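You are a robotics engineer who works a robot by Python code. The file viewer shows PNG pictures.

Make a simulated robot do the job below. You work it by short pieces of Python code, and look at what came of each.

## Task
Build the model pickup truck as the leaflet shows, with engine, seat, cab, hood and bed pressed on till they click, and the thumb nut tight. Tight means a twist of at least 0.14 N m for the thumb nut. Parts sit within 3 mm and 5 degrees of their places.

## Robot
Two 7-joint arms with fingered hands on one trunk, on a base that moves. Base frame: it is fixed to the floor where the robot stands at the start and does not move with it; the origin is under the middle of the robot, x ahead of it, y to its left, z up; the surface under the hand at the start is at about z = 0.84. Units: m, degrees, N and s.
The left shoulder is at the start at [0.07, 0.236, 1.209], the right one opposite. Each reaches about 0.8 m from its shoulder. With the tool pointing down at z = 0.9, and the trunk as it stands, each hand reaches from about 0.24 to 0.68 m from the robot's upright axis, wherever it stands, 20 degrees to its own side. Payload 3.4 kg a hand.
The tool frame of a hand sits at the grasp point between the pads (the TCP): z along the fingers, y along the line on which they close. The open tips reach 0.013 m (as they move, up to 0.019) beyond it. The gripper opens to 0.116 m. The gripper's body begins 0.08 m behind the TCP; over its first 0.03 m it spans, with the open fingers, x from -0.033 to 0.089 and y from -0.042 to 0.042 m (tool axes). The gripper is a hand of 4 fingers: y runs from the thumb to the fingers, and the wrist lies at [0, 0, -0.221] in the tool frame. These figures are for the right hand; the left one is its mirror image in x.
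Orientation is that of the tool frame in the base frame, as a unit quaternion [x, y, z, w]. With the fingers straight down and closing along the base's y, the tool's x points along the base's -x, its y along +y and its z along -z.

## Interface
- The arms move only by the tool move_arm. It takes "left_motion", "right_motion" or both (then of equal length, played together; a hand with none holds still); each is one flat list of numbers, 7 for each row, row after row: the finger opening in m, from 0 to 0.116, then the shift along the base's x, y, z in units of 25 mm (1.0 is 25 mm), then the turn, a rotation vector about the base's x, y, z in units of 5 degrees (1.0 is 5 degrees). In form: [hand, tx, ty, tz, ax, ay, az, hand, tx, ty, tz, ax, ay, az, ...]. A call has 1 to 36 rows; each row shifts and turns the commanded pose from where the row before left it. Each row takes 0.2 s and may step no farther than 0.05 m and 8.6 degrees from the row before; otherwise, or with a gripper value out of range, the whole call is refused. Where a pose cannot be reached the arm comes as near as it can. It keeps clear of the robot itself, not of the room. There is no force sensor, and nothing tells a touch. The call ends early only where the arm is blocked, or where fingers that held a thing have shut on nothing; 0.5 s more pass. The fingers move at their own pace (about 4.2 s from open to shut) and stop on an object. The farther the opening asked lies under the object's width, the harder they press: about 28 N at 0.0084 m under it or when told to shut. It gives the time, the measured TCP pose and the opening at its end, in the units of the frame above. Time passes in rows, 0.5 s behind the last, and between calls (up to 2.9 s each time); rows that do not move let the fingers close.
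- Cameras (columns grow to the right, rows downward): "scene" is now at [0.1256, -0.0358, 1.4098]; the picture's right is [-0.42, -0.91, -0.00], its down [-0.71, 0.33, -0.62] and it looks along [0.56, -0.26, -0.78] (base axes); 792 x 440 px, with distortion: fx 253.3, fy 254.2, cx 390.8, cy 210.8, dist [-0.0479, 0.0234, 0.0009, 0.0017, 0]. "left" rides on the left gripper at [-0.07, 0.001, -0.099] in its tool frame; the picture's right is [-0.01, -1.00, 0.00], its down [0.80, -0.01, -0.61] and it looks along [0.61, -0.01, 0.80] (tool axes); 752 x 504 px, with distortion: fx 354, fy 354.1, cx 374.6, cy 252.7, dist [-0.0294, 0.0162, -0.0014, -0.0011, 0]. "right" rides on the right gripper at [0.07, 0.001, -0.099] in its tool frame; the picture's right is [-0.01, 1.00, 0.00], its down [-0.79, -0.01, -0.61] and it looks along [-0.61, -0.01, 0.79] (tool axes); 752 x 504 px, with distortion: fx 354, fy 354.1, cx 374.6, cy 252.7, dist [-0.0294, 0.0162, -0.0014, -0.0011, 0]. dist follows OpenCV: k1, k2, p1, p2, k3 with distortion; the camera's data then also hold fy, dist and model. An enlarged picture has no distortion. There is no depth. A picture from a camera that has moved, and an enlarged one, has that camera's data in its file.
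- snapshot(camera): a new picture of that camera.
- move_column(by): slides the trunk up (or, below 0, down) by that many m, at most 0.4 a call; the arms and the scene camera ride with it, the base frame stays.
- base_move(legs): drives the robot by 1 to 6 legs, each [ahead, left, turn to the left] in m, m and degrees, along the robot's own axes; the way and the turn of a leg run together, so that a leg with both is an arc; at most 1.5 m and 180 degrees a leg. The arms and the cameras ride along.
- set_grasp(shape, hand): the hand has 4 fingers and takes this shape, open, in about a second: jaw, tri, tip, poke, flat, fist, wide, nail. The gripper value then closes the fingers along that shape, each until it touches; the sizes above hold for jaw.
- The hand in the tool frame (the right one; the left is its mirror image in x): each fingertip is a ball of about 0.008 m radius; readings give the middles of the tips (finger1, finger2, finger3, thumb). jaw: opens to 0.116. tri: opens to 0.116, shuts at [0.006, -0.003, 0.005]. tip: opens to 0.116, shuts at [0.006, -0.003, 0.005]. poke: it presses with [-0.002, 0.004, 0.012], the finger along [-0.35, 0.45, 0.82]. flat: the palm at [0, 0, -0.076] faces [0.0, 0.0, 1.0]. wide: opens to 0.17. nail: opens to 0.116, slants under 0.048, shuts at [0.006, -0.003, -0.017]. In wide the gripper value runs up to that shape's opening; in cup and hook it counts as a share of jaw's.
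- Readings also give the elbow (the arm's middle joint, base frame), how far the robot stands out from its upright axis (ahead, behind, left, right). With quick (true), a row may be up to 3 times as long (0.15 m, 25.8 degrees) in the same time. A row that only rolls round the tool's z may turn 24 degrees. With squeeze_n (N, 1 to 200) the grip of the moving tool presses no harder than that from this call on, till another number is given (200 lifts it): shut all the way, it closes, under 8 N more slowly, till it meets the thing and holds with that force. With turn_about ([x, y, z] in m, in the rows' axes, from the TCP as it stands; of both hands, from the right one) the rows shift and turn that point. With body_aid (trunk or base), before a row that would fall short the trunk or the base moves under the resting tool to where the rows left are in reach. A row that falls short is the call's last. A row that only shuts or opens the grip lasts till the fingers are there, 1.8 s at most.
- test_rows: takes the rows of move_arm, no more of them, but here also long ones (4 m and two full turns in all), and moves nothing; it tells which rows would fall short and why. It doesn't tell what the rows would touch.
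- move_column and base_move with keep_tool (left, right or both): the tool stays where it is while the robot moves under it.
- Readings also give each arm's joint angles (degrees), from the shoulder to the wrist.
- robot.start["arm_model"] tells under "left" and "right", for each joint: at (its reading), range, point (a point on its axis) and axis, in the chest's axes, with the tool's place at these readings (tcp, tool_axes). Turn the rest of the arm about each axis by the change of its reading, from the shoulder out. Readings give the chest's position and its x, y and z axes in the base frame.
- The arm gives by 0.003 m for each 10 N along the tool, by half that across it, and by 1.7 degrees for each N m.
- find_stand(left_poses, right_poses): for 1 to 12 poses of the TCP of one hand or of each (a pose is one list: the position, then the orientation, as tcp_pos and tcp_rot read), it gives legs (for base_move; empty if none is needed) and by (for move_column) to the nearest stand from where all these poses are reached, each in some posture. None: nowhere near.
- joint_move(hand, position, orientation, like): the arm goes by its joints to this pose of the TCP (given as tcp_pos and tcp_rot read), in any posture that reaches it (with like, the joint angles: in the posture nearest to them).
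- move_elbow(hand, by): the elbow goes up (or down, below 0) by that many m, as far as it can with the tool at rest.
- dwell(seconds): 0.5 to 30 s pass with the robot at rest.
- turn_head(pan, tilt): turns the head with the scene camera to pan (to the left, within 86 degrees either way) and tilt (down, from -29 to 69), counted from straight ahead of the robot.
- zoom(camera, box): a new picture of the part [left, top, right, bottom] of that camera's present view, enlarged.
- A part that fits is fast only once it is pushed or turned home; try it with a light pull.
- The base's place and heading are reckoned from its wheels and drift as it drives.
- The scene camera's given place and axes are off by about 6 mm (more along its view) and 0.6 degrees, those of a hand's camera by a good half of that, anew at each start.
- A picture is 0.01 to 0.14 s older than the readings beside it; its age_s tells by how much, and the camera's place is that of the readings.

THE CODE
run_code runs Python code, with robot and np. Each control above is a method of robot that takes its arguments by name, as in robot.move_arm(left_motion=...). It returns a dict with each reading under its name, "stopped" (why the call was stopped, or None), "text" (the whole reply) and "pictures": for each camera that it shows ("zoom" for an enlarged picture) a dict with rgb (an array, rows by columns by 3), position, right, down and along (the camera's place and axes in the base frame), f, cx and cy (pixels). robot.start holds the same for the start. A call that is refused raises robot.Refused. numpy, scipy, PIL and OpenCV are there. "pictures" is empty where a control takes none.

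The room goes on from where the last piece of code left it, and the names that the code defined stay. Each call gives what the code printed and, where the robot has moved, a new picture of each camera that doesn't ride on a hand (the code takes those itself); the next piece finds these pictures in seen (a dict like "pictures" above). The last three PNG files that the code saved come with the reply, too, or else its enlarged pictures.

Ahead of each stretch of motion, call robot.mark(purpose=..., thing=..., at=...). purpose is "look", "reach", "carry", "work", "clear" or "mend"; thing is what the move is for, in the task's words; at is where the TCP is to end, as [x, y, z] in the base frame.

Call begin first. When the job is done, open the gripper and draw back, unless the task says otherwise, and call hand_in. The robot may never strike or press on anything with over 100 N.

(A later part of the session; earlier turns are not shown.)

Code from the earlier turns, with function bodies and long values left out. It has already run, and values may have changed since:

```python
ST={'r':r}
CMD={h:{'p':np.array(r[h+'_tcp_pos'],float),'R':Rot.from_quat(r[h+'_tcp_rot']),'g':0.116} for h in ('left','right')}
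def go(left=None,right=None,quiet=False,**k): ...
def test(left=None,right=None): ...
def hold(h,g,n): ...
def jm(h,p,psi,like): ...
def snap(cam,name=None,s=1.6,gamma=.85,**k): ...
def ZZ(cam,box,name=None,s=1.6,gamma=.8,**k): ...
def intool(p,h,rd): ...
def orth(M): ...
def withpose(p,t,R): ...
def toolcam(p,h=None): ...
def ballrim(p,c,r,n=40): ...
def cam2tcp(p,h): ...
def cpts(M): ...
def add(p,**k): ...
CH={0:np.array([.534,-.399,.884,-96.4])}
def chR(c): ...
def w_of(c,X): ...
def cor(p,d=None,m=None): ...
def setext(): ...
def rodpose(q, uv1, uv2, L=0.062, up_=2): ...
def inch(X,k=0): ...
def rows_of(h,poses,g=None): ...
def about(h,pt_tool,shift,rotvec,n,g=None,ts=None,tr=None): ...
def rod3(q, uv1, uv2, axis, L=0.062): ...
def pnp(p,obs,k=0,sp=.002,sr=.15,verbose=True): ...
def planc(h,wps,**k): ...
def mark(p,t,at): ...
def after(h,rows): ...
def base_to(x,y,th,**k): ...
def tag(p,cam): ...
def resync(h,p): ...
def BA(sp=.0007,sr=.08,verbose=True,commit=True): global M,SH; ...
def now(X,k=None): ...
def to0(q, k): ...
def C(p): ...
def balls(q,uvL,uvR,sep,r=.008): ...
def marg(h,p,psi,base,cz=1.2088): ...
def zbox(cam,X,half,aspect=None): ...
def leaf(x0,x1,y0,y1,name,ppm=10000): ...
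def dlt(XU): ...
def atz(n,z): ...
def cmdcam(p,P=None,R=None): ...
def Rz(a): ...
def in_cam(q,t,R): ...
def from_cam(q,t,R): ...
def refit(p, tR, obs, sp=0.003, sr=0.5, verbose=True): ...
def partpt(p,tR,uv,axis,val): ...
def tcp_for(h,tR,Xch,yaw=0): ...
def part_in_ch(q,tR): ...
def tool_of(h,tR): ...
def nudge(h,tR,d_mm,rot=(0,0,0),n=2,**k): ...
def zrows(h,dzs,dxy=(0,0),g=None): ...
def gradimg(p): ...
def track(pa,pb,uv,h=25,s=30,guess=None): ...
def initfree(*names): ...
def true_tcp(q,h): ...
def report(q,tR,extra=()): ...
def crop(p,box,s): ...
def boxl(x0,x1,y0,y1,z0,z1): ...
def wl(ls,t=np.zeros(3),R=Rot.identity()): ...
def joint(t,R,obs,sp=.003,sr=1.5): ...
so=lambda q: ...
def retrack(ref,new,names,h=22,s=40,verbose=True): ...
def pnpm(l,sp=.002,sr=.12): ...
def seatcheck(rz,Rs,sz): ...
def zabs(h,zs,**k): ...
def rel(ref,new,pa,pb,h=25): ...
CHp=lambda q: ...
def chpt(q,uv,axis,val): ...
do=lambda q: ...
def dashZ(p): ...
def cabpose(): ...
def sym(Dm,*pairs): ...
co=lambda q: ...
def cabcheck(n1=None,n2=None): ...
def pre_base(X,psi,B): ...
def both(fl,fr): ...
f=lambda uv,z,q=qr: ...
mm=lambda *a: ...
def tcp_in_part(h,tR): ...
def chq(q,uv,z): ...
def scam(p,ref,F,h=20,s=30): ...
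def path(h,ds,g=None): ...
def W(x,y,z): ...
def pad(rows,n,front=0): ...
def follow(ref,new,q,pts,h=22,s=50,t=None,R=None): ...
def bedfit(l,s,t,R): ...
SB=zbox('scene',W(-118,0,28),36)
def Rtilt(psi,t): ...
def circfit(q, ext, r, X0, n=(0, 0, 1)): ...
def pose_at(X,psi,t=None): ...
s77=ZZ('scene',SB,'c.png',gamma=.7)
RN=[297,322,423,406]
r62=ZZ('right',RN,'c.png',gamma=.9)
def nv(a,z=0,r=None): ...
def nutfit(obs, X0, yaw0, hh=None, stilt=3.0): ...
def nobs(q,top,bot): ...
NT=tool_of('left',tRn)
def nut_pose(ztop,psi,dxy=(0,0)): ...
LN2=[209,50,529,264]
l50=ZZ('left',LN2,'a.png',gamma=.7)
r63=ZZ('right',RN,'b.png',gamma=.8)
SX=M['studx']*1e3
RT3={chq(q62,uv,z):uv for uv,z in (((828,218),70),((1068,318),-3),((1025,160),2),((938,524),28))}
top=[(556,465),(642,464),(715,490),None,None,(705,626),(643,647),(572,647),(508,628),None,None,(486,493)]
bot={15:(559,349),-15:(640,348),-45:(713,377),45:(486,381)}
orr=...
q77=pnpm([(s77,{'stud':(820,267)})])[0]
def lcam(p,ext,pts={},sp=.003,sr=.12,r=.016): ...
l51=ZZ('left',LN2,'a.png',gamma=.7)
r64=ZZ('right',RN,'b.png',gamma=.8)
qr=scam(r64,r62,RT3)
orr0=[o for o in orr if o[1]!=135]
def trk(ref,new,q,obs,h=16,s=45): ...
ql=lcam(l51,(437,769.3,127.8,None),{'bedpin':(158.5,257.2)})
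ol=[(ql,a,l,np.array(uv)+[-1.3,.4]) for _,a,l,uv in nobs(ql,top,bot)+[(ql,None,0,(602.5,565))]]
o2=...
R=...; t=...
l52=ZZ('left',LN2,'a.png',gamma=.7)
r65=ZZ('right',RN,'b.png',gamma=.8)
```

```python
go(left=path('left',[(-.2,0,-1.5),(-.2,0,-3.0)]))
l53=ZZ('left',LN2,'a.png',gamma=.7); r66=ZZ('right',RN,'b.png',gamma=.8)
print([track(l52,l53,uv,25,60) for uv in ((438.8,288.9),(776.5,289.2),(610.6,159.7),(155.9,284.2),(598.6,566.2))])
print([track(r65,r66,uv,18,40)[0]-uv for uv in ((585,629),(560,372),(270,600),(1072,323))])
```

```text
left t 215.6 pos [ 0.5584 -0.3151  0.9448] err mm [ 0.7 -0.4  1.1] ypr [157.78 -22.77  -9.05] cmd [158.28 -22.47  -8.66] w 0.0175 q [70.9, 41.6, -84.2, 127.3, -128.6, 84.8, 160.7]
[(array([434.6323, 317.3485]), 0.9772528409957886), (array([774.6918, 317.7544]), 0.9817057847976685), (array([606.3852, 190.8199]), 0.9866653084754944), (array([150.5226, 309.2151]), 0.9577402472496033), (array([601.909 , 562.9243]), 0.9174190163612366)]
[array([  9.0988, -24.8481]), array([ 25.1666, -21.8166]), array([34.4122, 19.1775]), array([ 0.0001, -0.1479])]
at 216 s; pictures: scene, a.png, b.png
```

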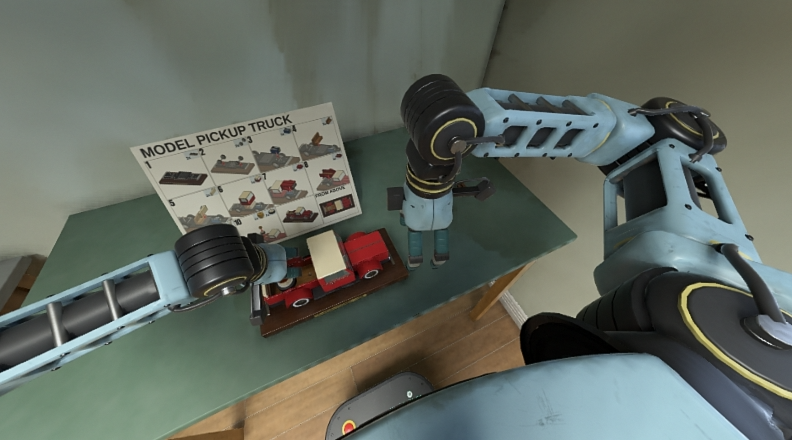

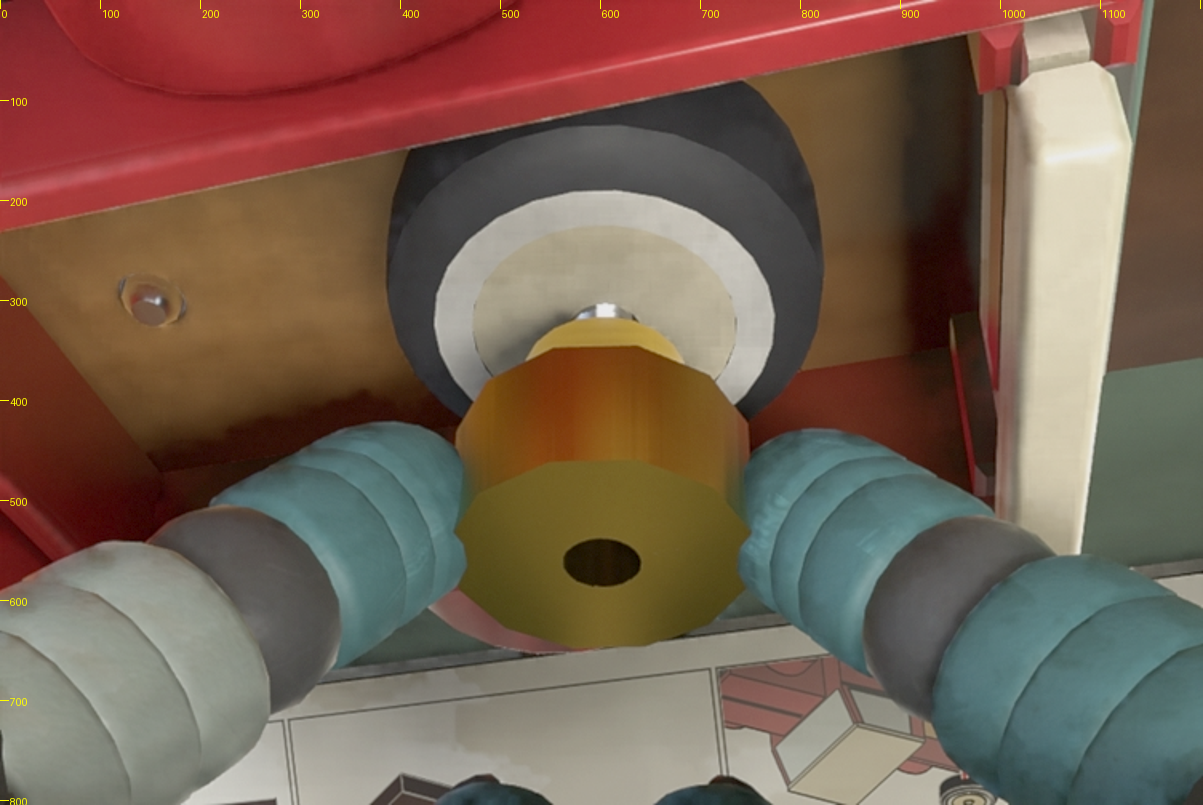

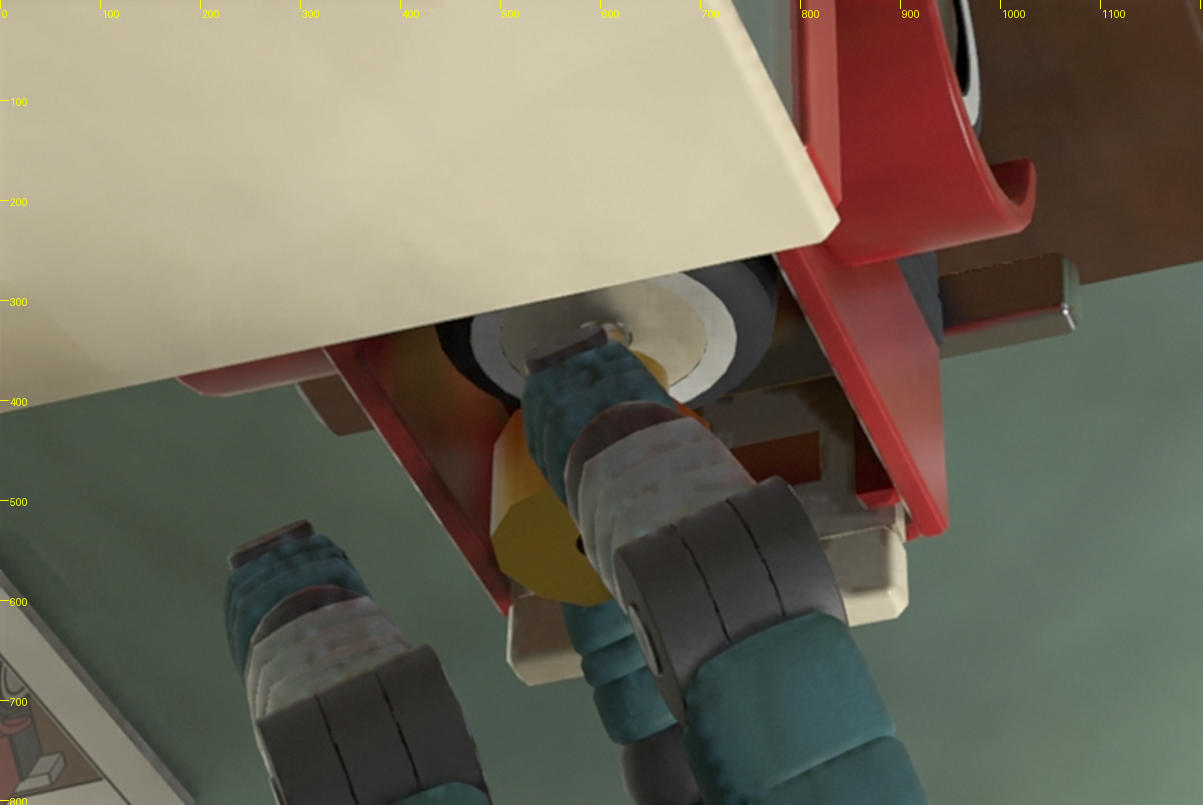

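```python
go(left=path('left',[(0,.5,-1.5),(0,.6,-3.0)]))
l54=ZZ('left',LN2,'a.png',gamma=.7); r67=ZZ('right',RN,'b.png',gamma=.8)
print([track(l53,l54,uv,25,60) for uv in ((434.6,317.3),(774.7,317.8),(606.4,190.8),(150.5,309.2),(601.9,562.9))])
print([track(r66,r67,uv,18,40)[0]-uv for uv in ((594,604),(1072,323))]); print(ST['r']['left_fingertips'])
```

```text
left t 216.7 pos [ 0.5589 -0.3144  0.9425] err mm [0.6 0.4 1.8] ypr [157.8  -22.66  -9.03] cmd [158.28 -22.47  -8.66] w 0.0172 q [70.6, 41.5, -84.4, 127.0, -129.0, 84.5, 160.6]
[(array([431.6622, 334.4328]), 0.9840864539146423), (array([777.1141, 334.0773]), 0.9655187129974365), (array([606.8046, 207.6982]), 0.9736760258674622), (array([143.9204, 324.097 ]), 0.9627733826637268), (array([597.0333, 567.8111]), 0.9263317584991455)]
[array([ -2.4335, -20.6554]), array([0.0527, 0.3407])]
[[-0.0182, 0.0177, 0.005], [0.0188, 0.0102, 0.0014], [0.019, -0.0107, 0.003], [-0.0193, -0.0179, 0.0046]]
at 217 s; pictures: scene, a.png, b.png
```

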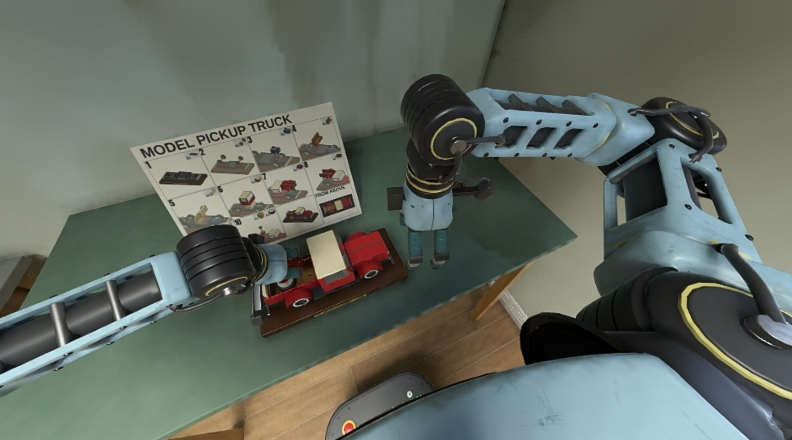

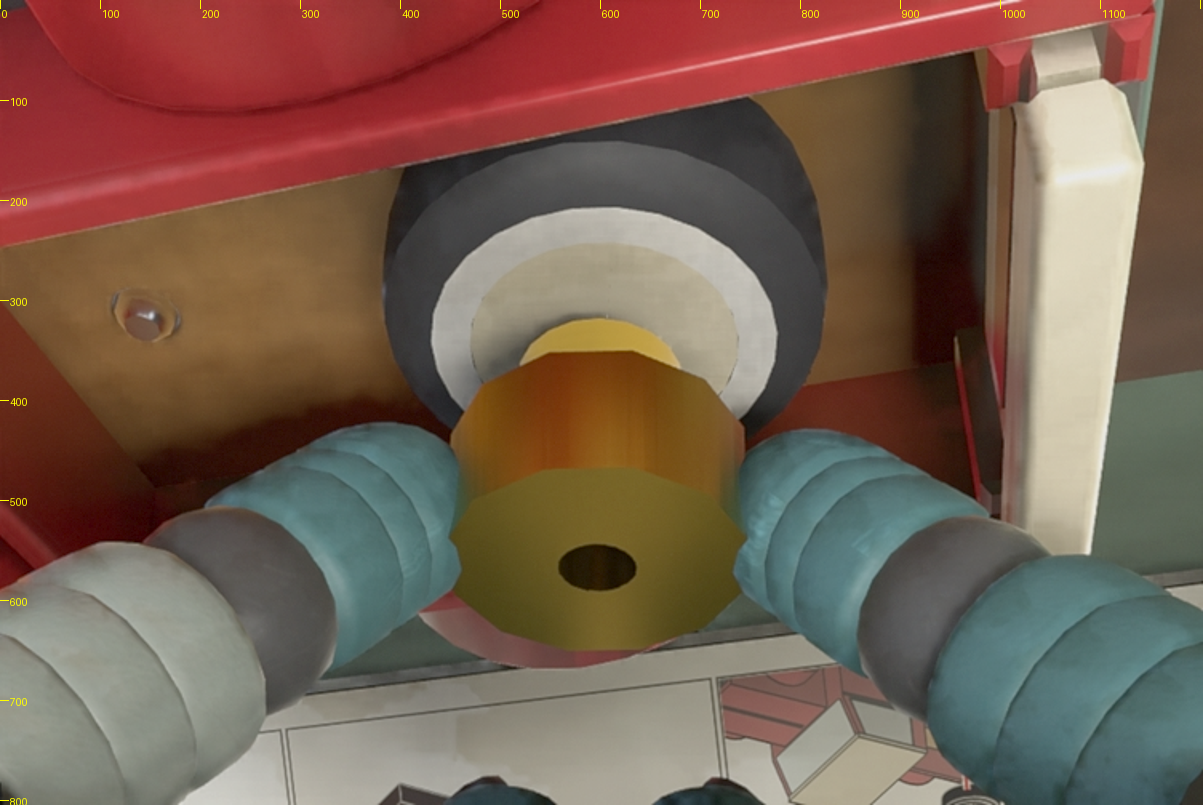

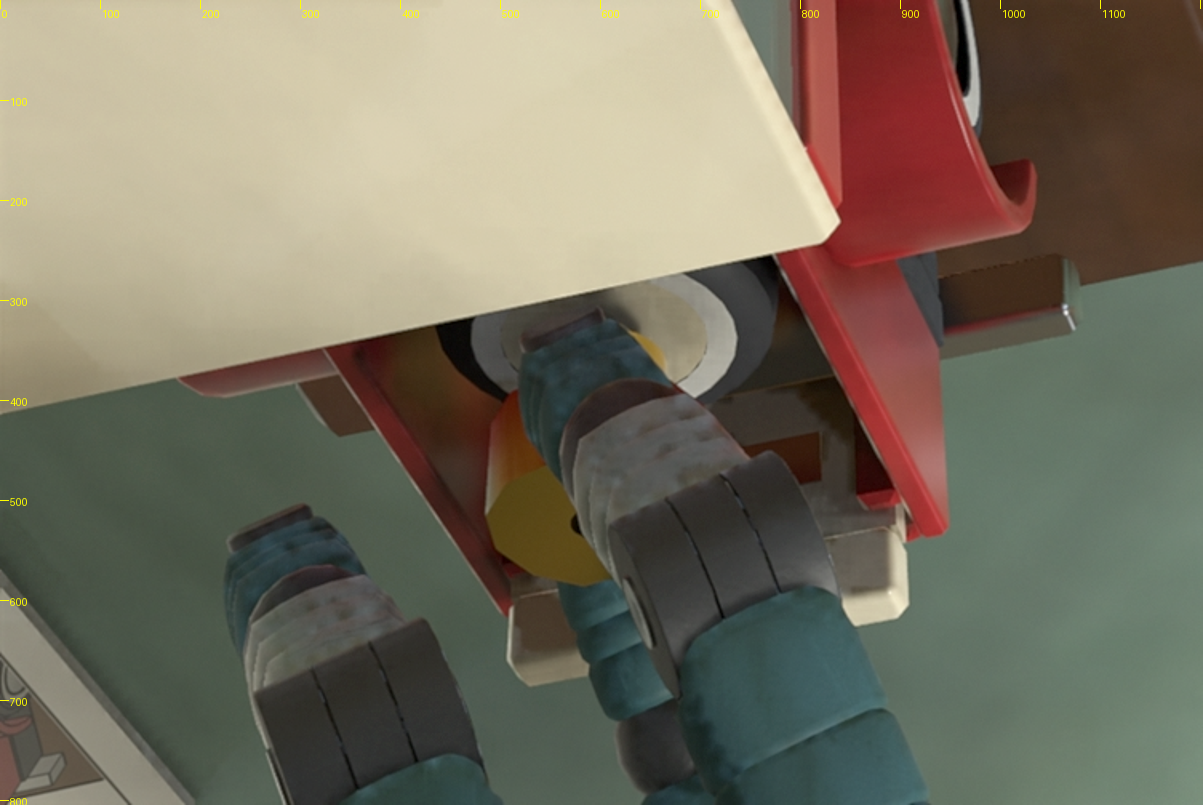

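```python
PSI=[160.]
NT=np.array([-.0175,.0002,.0007])
def screw(deg,dz,dxy=(0,0),step=8.,g=None,dz0=0.,ease=True):
    c=CMD['left']; X=c['p']+c['R'].apply(NT); n=int(np.ceil(abs(deg)/step))+(1 if ease else 0); sp=np.ones(n)
    if ease and n>2: sp[[0,-1]]=.5
    t=np.cumsum(sp)/sp.sum(); out=[]; d=chR(CH[4]).apply(mm(*dxy,0))
    for i,ti in enumerate(t):
        R=Rz(deg*ti)*c['R']; out.append((X+d*ti+[0,0,(dz*ti+dz0*min(1,(i+1)/2))/1e3]-R.apply(NT),R))
    return rows_of('left',out,g)
def cmdnut(): return (inch(CMD['left']['p']+CMD['left']['R'].apply(NT),4)*1e3).round(2)
print(cmdnut())
rl=screw(-90,-.3,dz0=-1.3)
mark('work','thumb nut',CMD['left']['p']+rl[:,1:4].sum(0)*.025)
go(left=rl); PSI[0]-=90
l55=ZZ('left',LN2,'a.png',gamma=.7); r68=ZZ('right',RN,'b.png',gamma=.8); s81=ZZ('scene',SB,'c.png',gamma=.7); print(ST['r']['left_fingertips'],cmdnut())
```

```text
[-95.26  -2.24  45.96]
left t 220.0 pos [ 0.5398 -0.3246  0.9418] err mm [ 1.5 -0.2  2.7] ypr [ 71.59   8.28 -22.87] cmd [ 71.61   8.   -22.7 ] w 0.0179 q [74.3, 45.7, -83.6, 110.4, -85.8, 71.0, 47.1]
[[-0.0183, 0.0171, 0.0046], [0.0186, 0.0068, 0.0022], [0.0196, -0.0085, 0.0009], [-0.0193, -0.0179, 0.0046]] [-95.26  -2.24  44.36]
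at 220 s; pictures: scene, a.png, b.png, c.png
```

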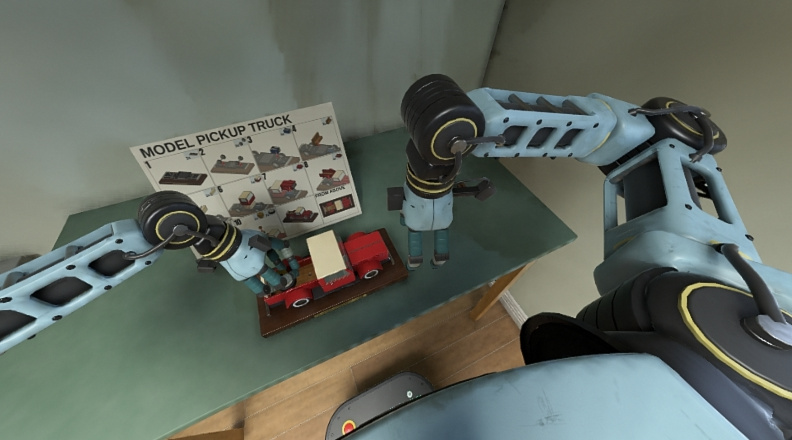

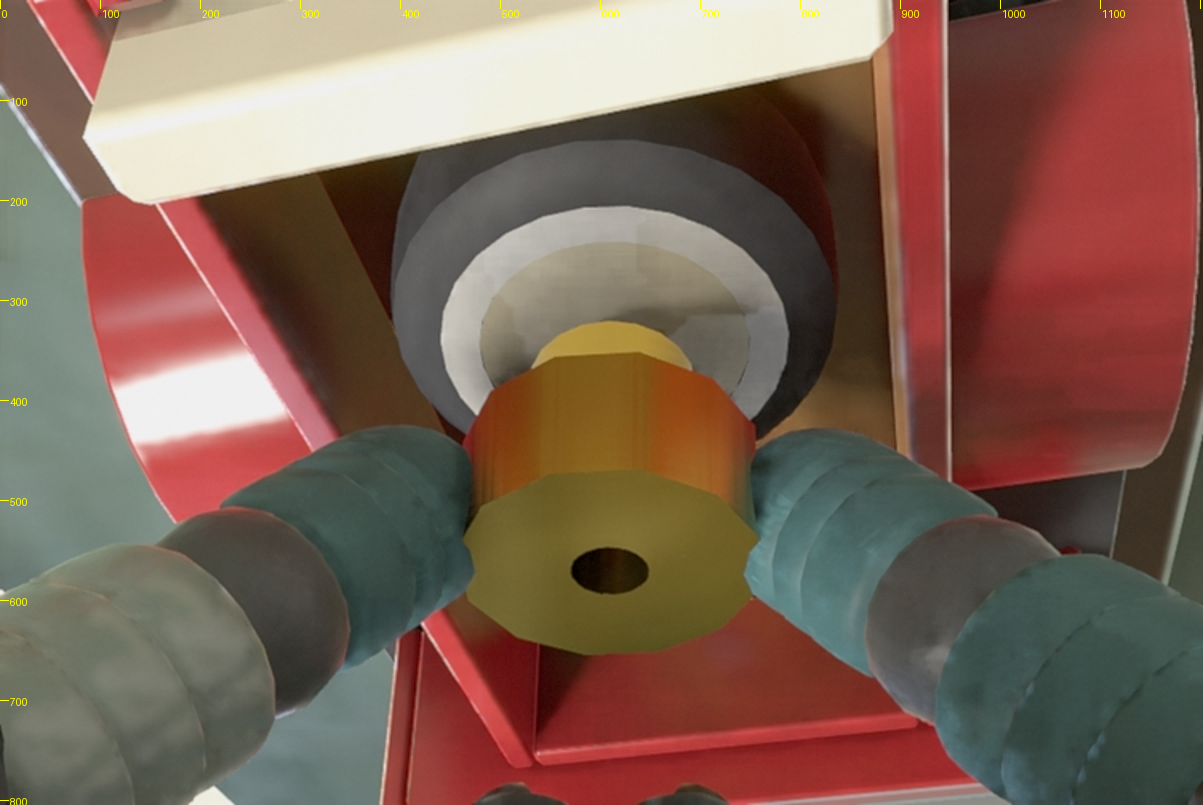

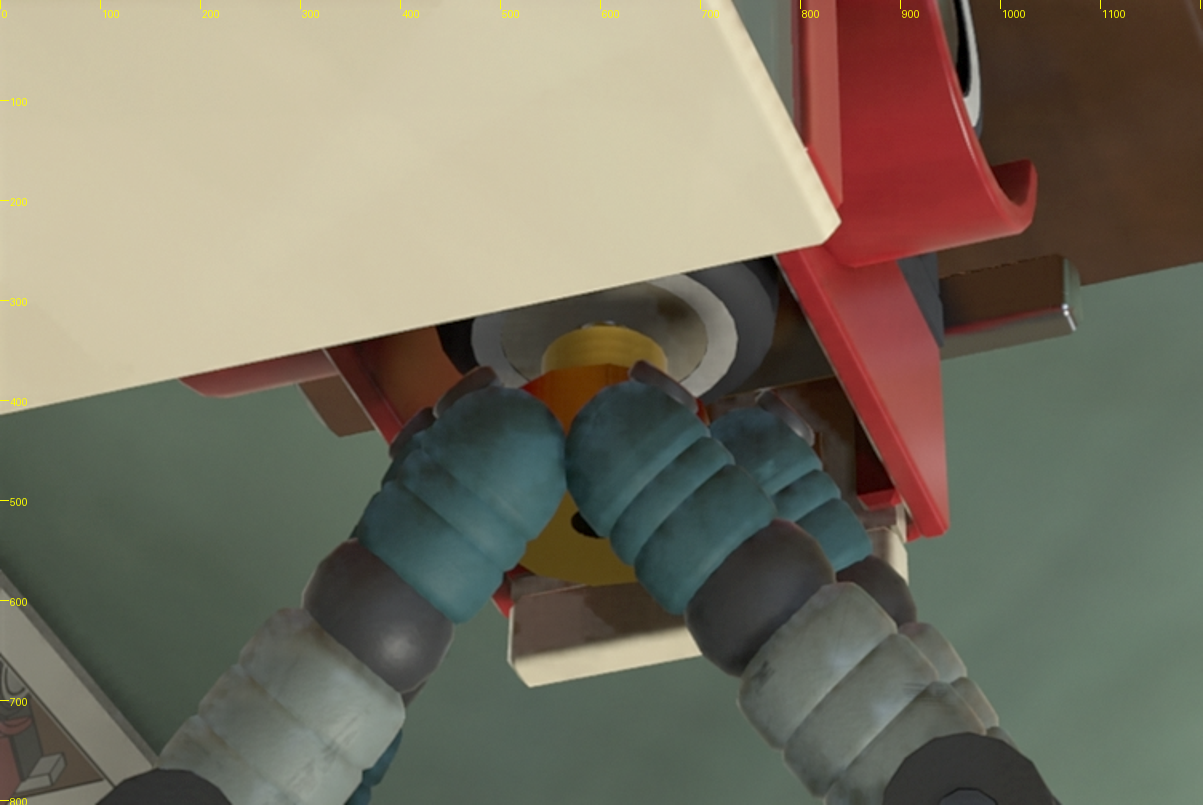

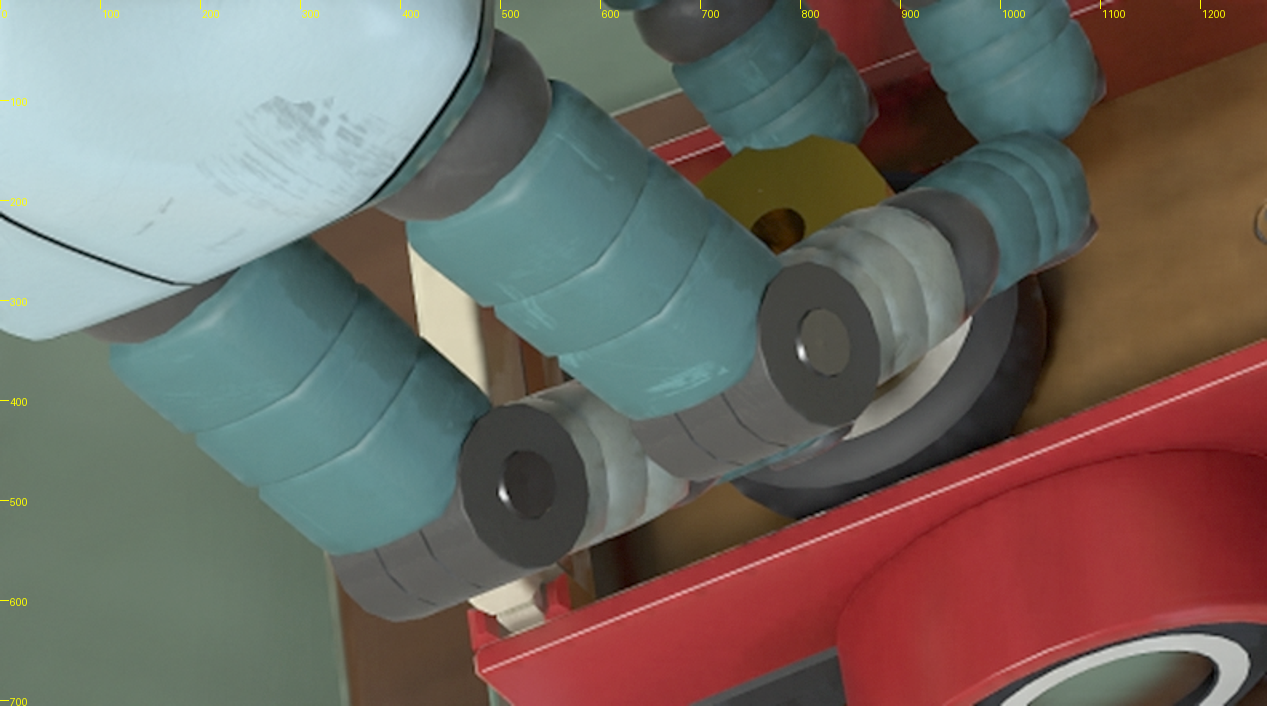

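```python
ql=lcam(l55,(441,789,205.5,None)); qr=scam(r68,r62,RT3)
ST3={chq(q77,uv,z):uv for uv,z in (((488,659),27.6),((848,642),0),((1250,625),0))}
qs=scam(s81,s77,ST3)
top=[(553,473),(637,470),(714,492),None,(754,597),(717,630),(657,652),(586,654),(521,638),(476,607),None,(486,503)]
bot={15:(556,355),-15:(637,352),-45:(712,378),45:(488,389)}
t,R=nutfit(nobs(ql,top,bot)+[(ql,None,0,(610,570.5))],W(SX,0,46),74,hh=.012); print('  bottom',inch(t+R.apply([0,0,-.021]),4)*1e3)
t,R=nutfit(nobs(ql,top,bot)+[(ql,None,0,(610,570.5)),(qs,None,0,(778,233)),(qr,None,0,(600,521))],W(SX,0,46),74,hh=.012); print('  bottom',inch(t+R.apply([0,0,-.021]),4)*1e3)
def handnut(q):
    p,R=true_tcp(q,'left'); return (inch(p+R.apply(NT),4)*1e3).round(2)
print('hand',handnut(ql),'cmd',cmdnut())
q=lcam(l54,(431.7,777.1,207.7,None)); print('hand before',handnut(q))
top=[(550,469),(636,467),(709,492),None,None,(701,628),(640,649),(569,650),(505,632),None,None,(481,497)]
bot={15:(553,352),-15:(634,350),-45:(707,379),45:(481,385)}
t,R=nutfit(nobs(q,top,bot)+[(q,None,0,(597,567.8))],W(SX,0,46),162,hh=.012); print('  bottom',inch(t+R.apply([0,0,-.021]),4)*1e3)
```

```text
lcam [ 0.58 -0.18  0.48] [-0. -0.  0.] [-0.  0.  0.]
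[7.5 8.8] 0.98;[4.2 6. ] 0.97;[4.9 7. ] 0.97;[4.9 6.1] 0.99;
pnp [-0.21  0.07 -0.38] [-0.08  0.04  0.03] res [-0.1  0.4  0.1 -0.   0.  -0.3 -0.1 -0.2]
[-9.  13.9] 0.98;[-8.2 12.8] 0.98;[-7.2 13. ] 0.98;
pnp [ 0.27  0.05 -0.25] [-0.01 -0.    0.02] res [-0.   0.1  0.2  0.1 -0.2 -0.2]
nut [ 0.5451 -0.3104  0.9332] ch [-94.63  -0.58  46.24] tilt(rx,ry) [-0.79  0.33] yaw 75.39 hh 12.0 rms 3.03
  bottom [-94.3309  -0.6629  25.2464]
nut [ 0.5453 -0.3098  0.9337] ch [-95.22  -0.4   46.76] tilt(rx,ry) [-0.54  0.31] yaw 75.39 hh 12.0 rms 3.06
  bottom [-95.0114  -0.4906  25.7638]
hand [-95.99  -1.43  46.77] cmd [-95.26  -2.24  44.36]
lcam [ 1.85 -0.15 -0.33] [ 0. -0.  0.] [ 0.1 -0.1  0. ]
hand before [-95.33  -1.13  47.44]
nut [ 0.5459 -0.3098  0.9333] ch [-95.29   0.17  46.39] tilt(rx,ry) [-0.98 -0.21] yaw 161.73 hh 12.0 rms 1.68
  bottom [-94.9455   0.286   25.3962]
at 220 s; pictures: none, as the robot has not moved
```

```python
go(left=screw(-120,0,dxy=(0,.9))); PSI[0]-=120
def look3():
    l=ZZ('left',LN2,'a.png',gamma=.7); r=ZZ('right',RN,'b.png',gamma=.8); s=ZZ('scene',SB,'c.png',gamma=.7); print('psi',PSI[0],ST['r']['left_fingertips'],cmdnut()); return l,r,s
l56,r69,s82=look3()
```

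```text
left t 223.9 pos [ 0.5347 -0.2992  0.9426] err mm [ 0.5 -1.4  3.5] ypr [-52.95  15.3   19.14] cmd [-52.53  15.16  18.83] w 0.0178 q [87.3, 18.6, -97.8, 88.4, -81.9, 103.2, -63.7]
psi -50.0 [[-0.0188, 0.018, 0.0045], [0.0186, 0.0068, 0.0022], [0.0193, -0.0077, 0.0012], [-0.0184, -0.0173, 0.0044]] [-95.26  -1.34  44.36]
at 224 s; pictures: scene, a.png, b.png, c.png
```

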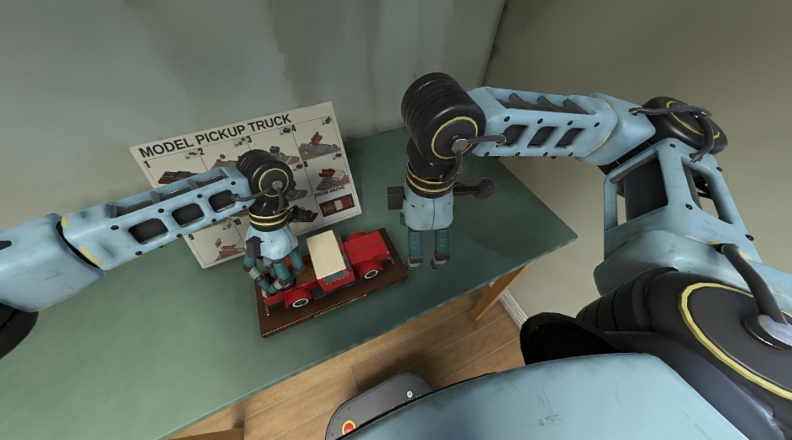

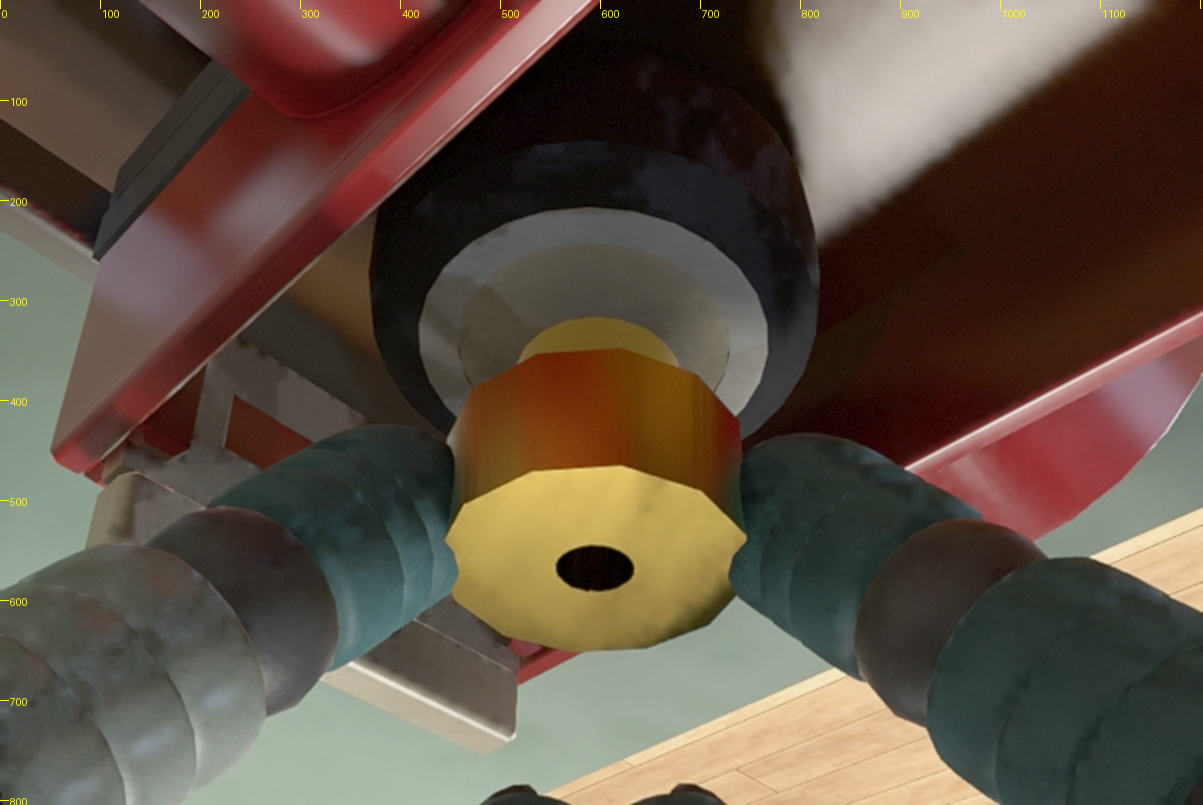

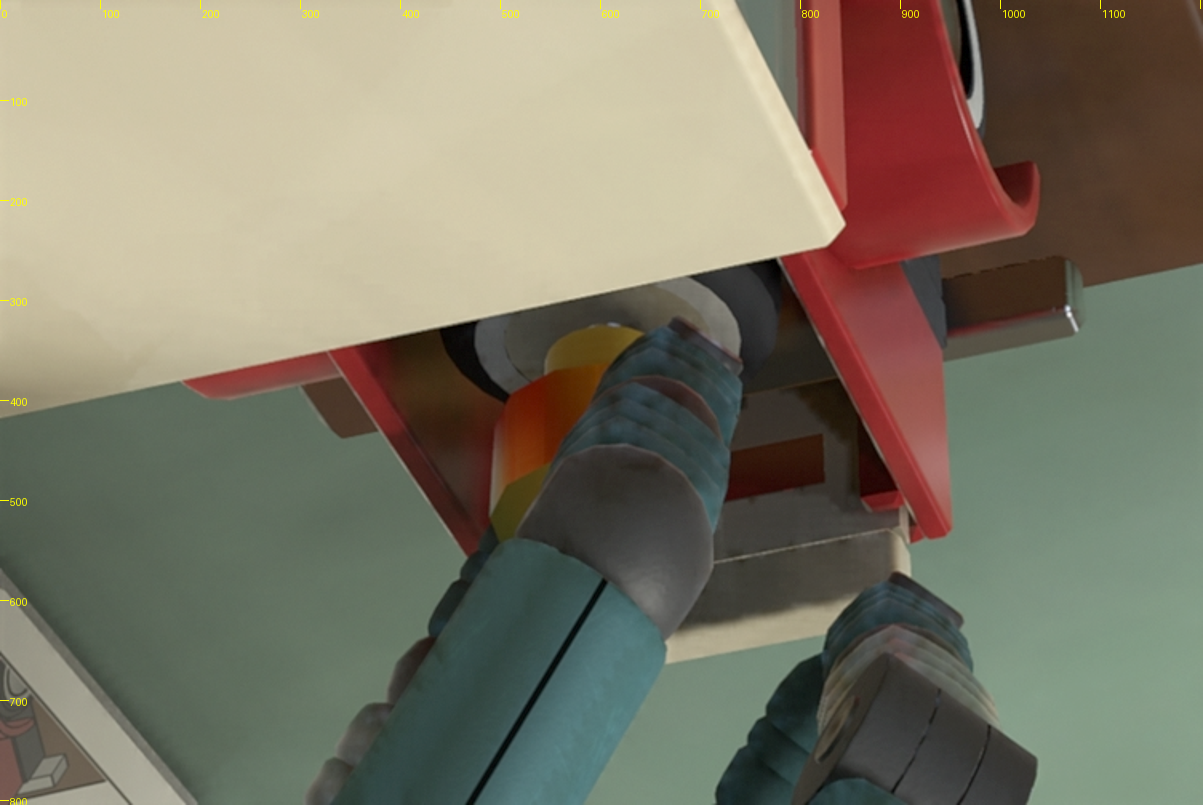

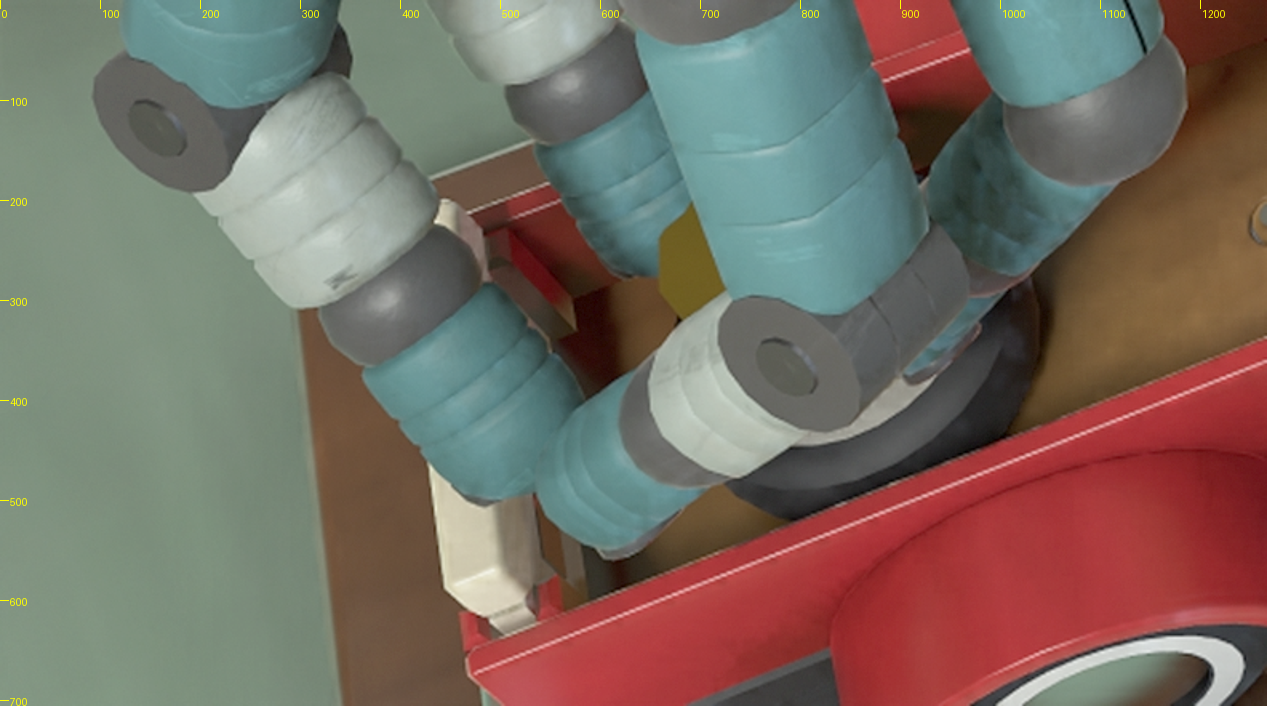

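```python
q=lcam(l56,(419,768,207.5,None)); print('hand',handnut(q))
rl=screw(-115,-.1); test(rl)
go(left=rl); PSI[0]-=115
l57,r70,s83=look3()
```

```text
lcam [ 0.68  2.06 -0.03] [ 0.01 -0.   -0.  ] [ 0. -0.  0.]
hand [-95.15  -0.44  46.41]
every row is in reach
left fingertips at the last pose, as now bent (base frame): [[0.55, -0.327, 0.928], [0.579, -0.308, 0.948], [0.575, -0.294, 0.948], [0.541, -0.293, 0.93]]
left t 227.8 pos [ 0.5582 -0.3067  0.9405] err mm [-1.3 -1.3  1.5] ypr [-163.67  -23.31    6.81] cmd [-163.65  -23.13    6.57] w 0.0183 q [100.0, 27.5, -111.4, 120.8, -113.3, 81.7, -151.9]
psi -165.0 [[-0.0188, 0.018, 0.0045], [0.0186, 0.0068, 0.0022], [0.0186, -0.0078, 0.0008], [-0.0188, -0.0174, 0.0035]] [-95.26  -1.34  44.26]
at 228 s; pictures: scene, a.png, b.png, c.png
```

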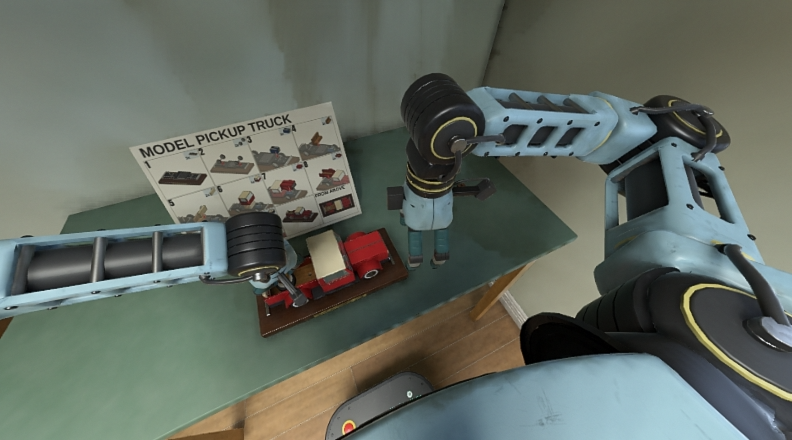

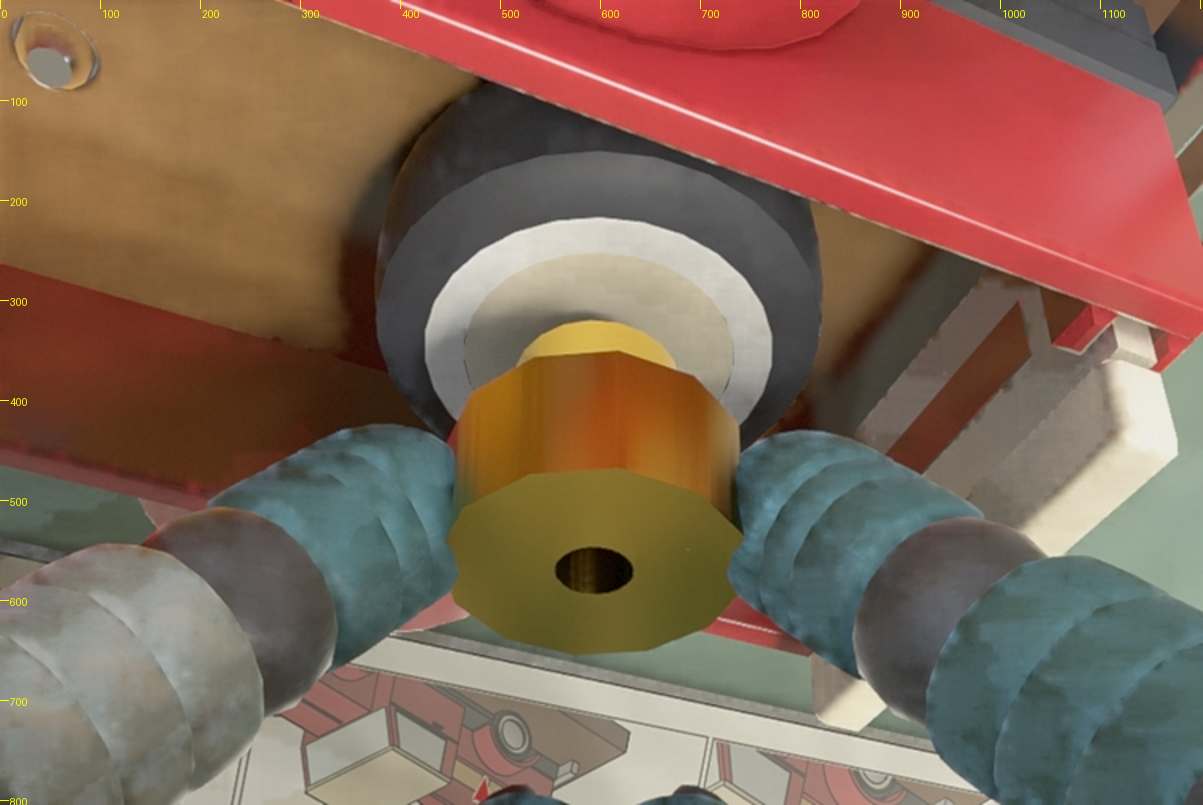

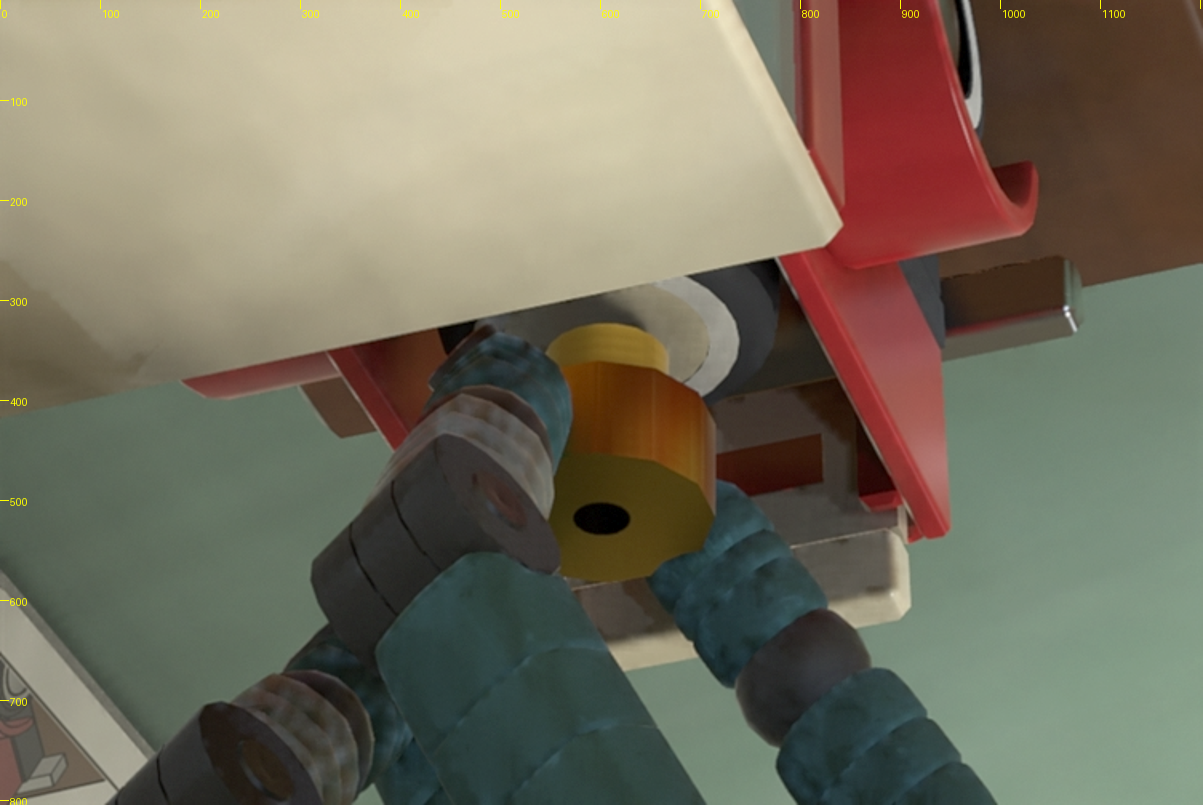

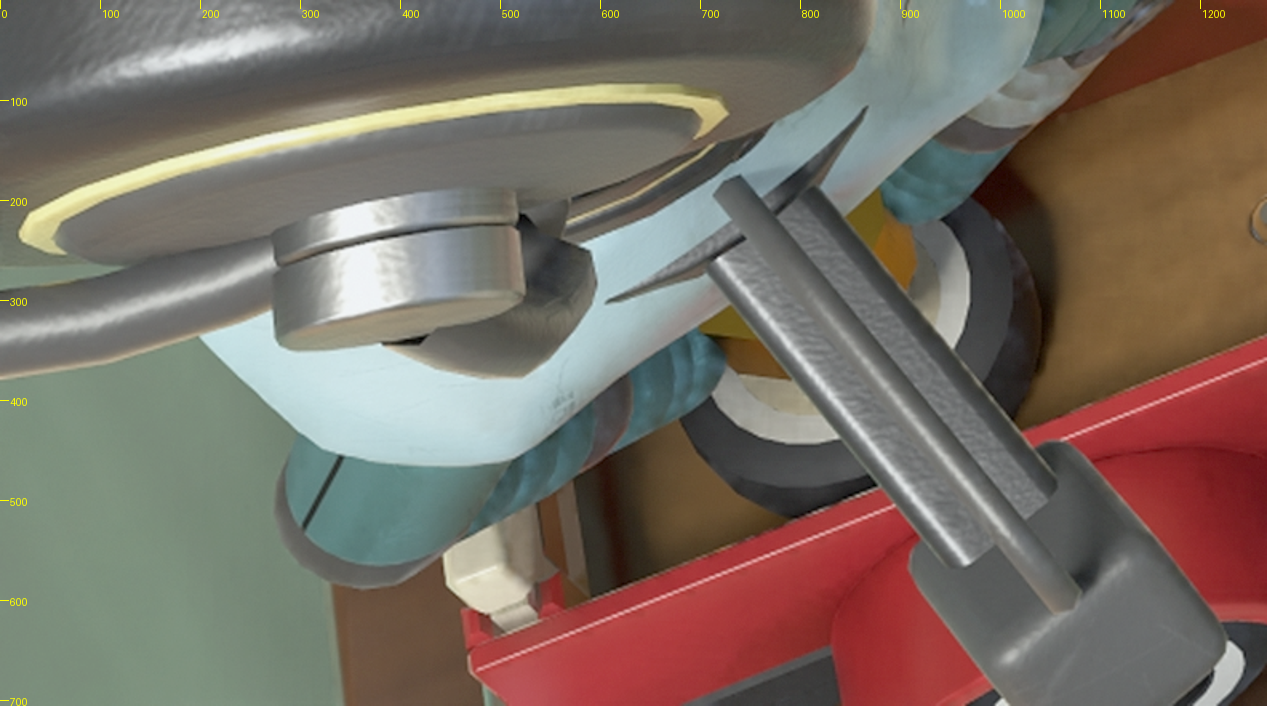

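```python
def rewind(to,zend,lift=9.,g=.036,gend=.031,step=16.,dxy=(0,0)):
    c=CMD['left']; X=c['p']+c['R'].apply(NT); deg=to-PSI[0]; n=int(np.ceil(deg/step))+2; sp=np.ones(n); sp[[0,-1]]=.3; sp[[1,-2]]=.7
    t=np.cumsum(sp)/sp.sum(); dz=zend-cmdnut()[2]; d=chR(CH[4]).apply(mm(*dxy,0)); out=[]
    for i,ti in enumerate(t):
        R=Rz(deg*ti)*c['R']; h=lift*min(1,(i+1)/2,(n-1-i)/3); out.append((X+d*ti+[0,0,(dz*ti+h)/1e3]-R.apply(NT),R))
    return rows_of('left',out,[g]*(n-2)+[gend]*2)
mark('work','thumb nut',nut_pose(45,167)[0])
go(left=np.vstack([zrows('left',[1.],g=.036),hold('left',.036,2)]))
rl=rewind(167,44.6,dxy=(0,-.5)); print(len(rl))
go(left=rl,quick=True); PSI[0]=167.
l58,r71,s84=look3()
```

```text
left t 229.0 pos [ 0.559  -0.3048  0.9418] err mm [-0.5  0.6  1.8] ypr [-163.79  -23.32    6.79] cmd [-163.65  -23.13    6.57] w 0.0358 q [100.1, 27.6, -111.4, 120.8, -113.2, 81.7, -152.2]
23
left t 234.3 pos [ 0.5597 -0.3125  0.9427] err mm [0.4 0.5 3.4] ypr [165.8  -23.4   -5.67] cmd [165.82 -23.35  -5.72] w 0.0286 q [80.6, 39.5, -94.1, 126.1, -125.9, 82.6, 172.6]
psi 167.0 [[-0.0184, 0.0232, 0.0046], [0.0195, 0.0231, 0.0047], [0.0188, -0.0226, 0.0049], [-0.0199, -0.0227, 0.005]] [-95.26  -1.84  44.6 ]
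at 234 s; pictures: scene, a.png, b.png, c.png
```

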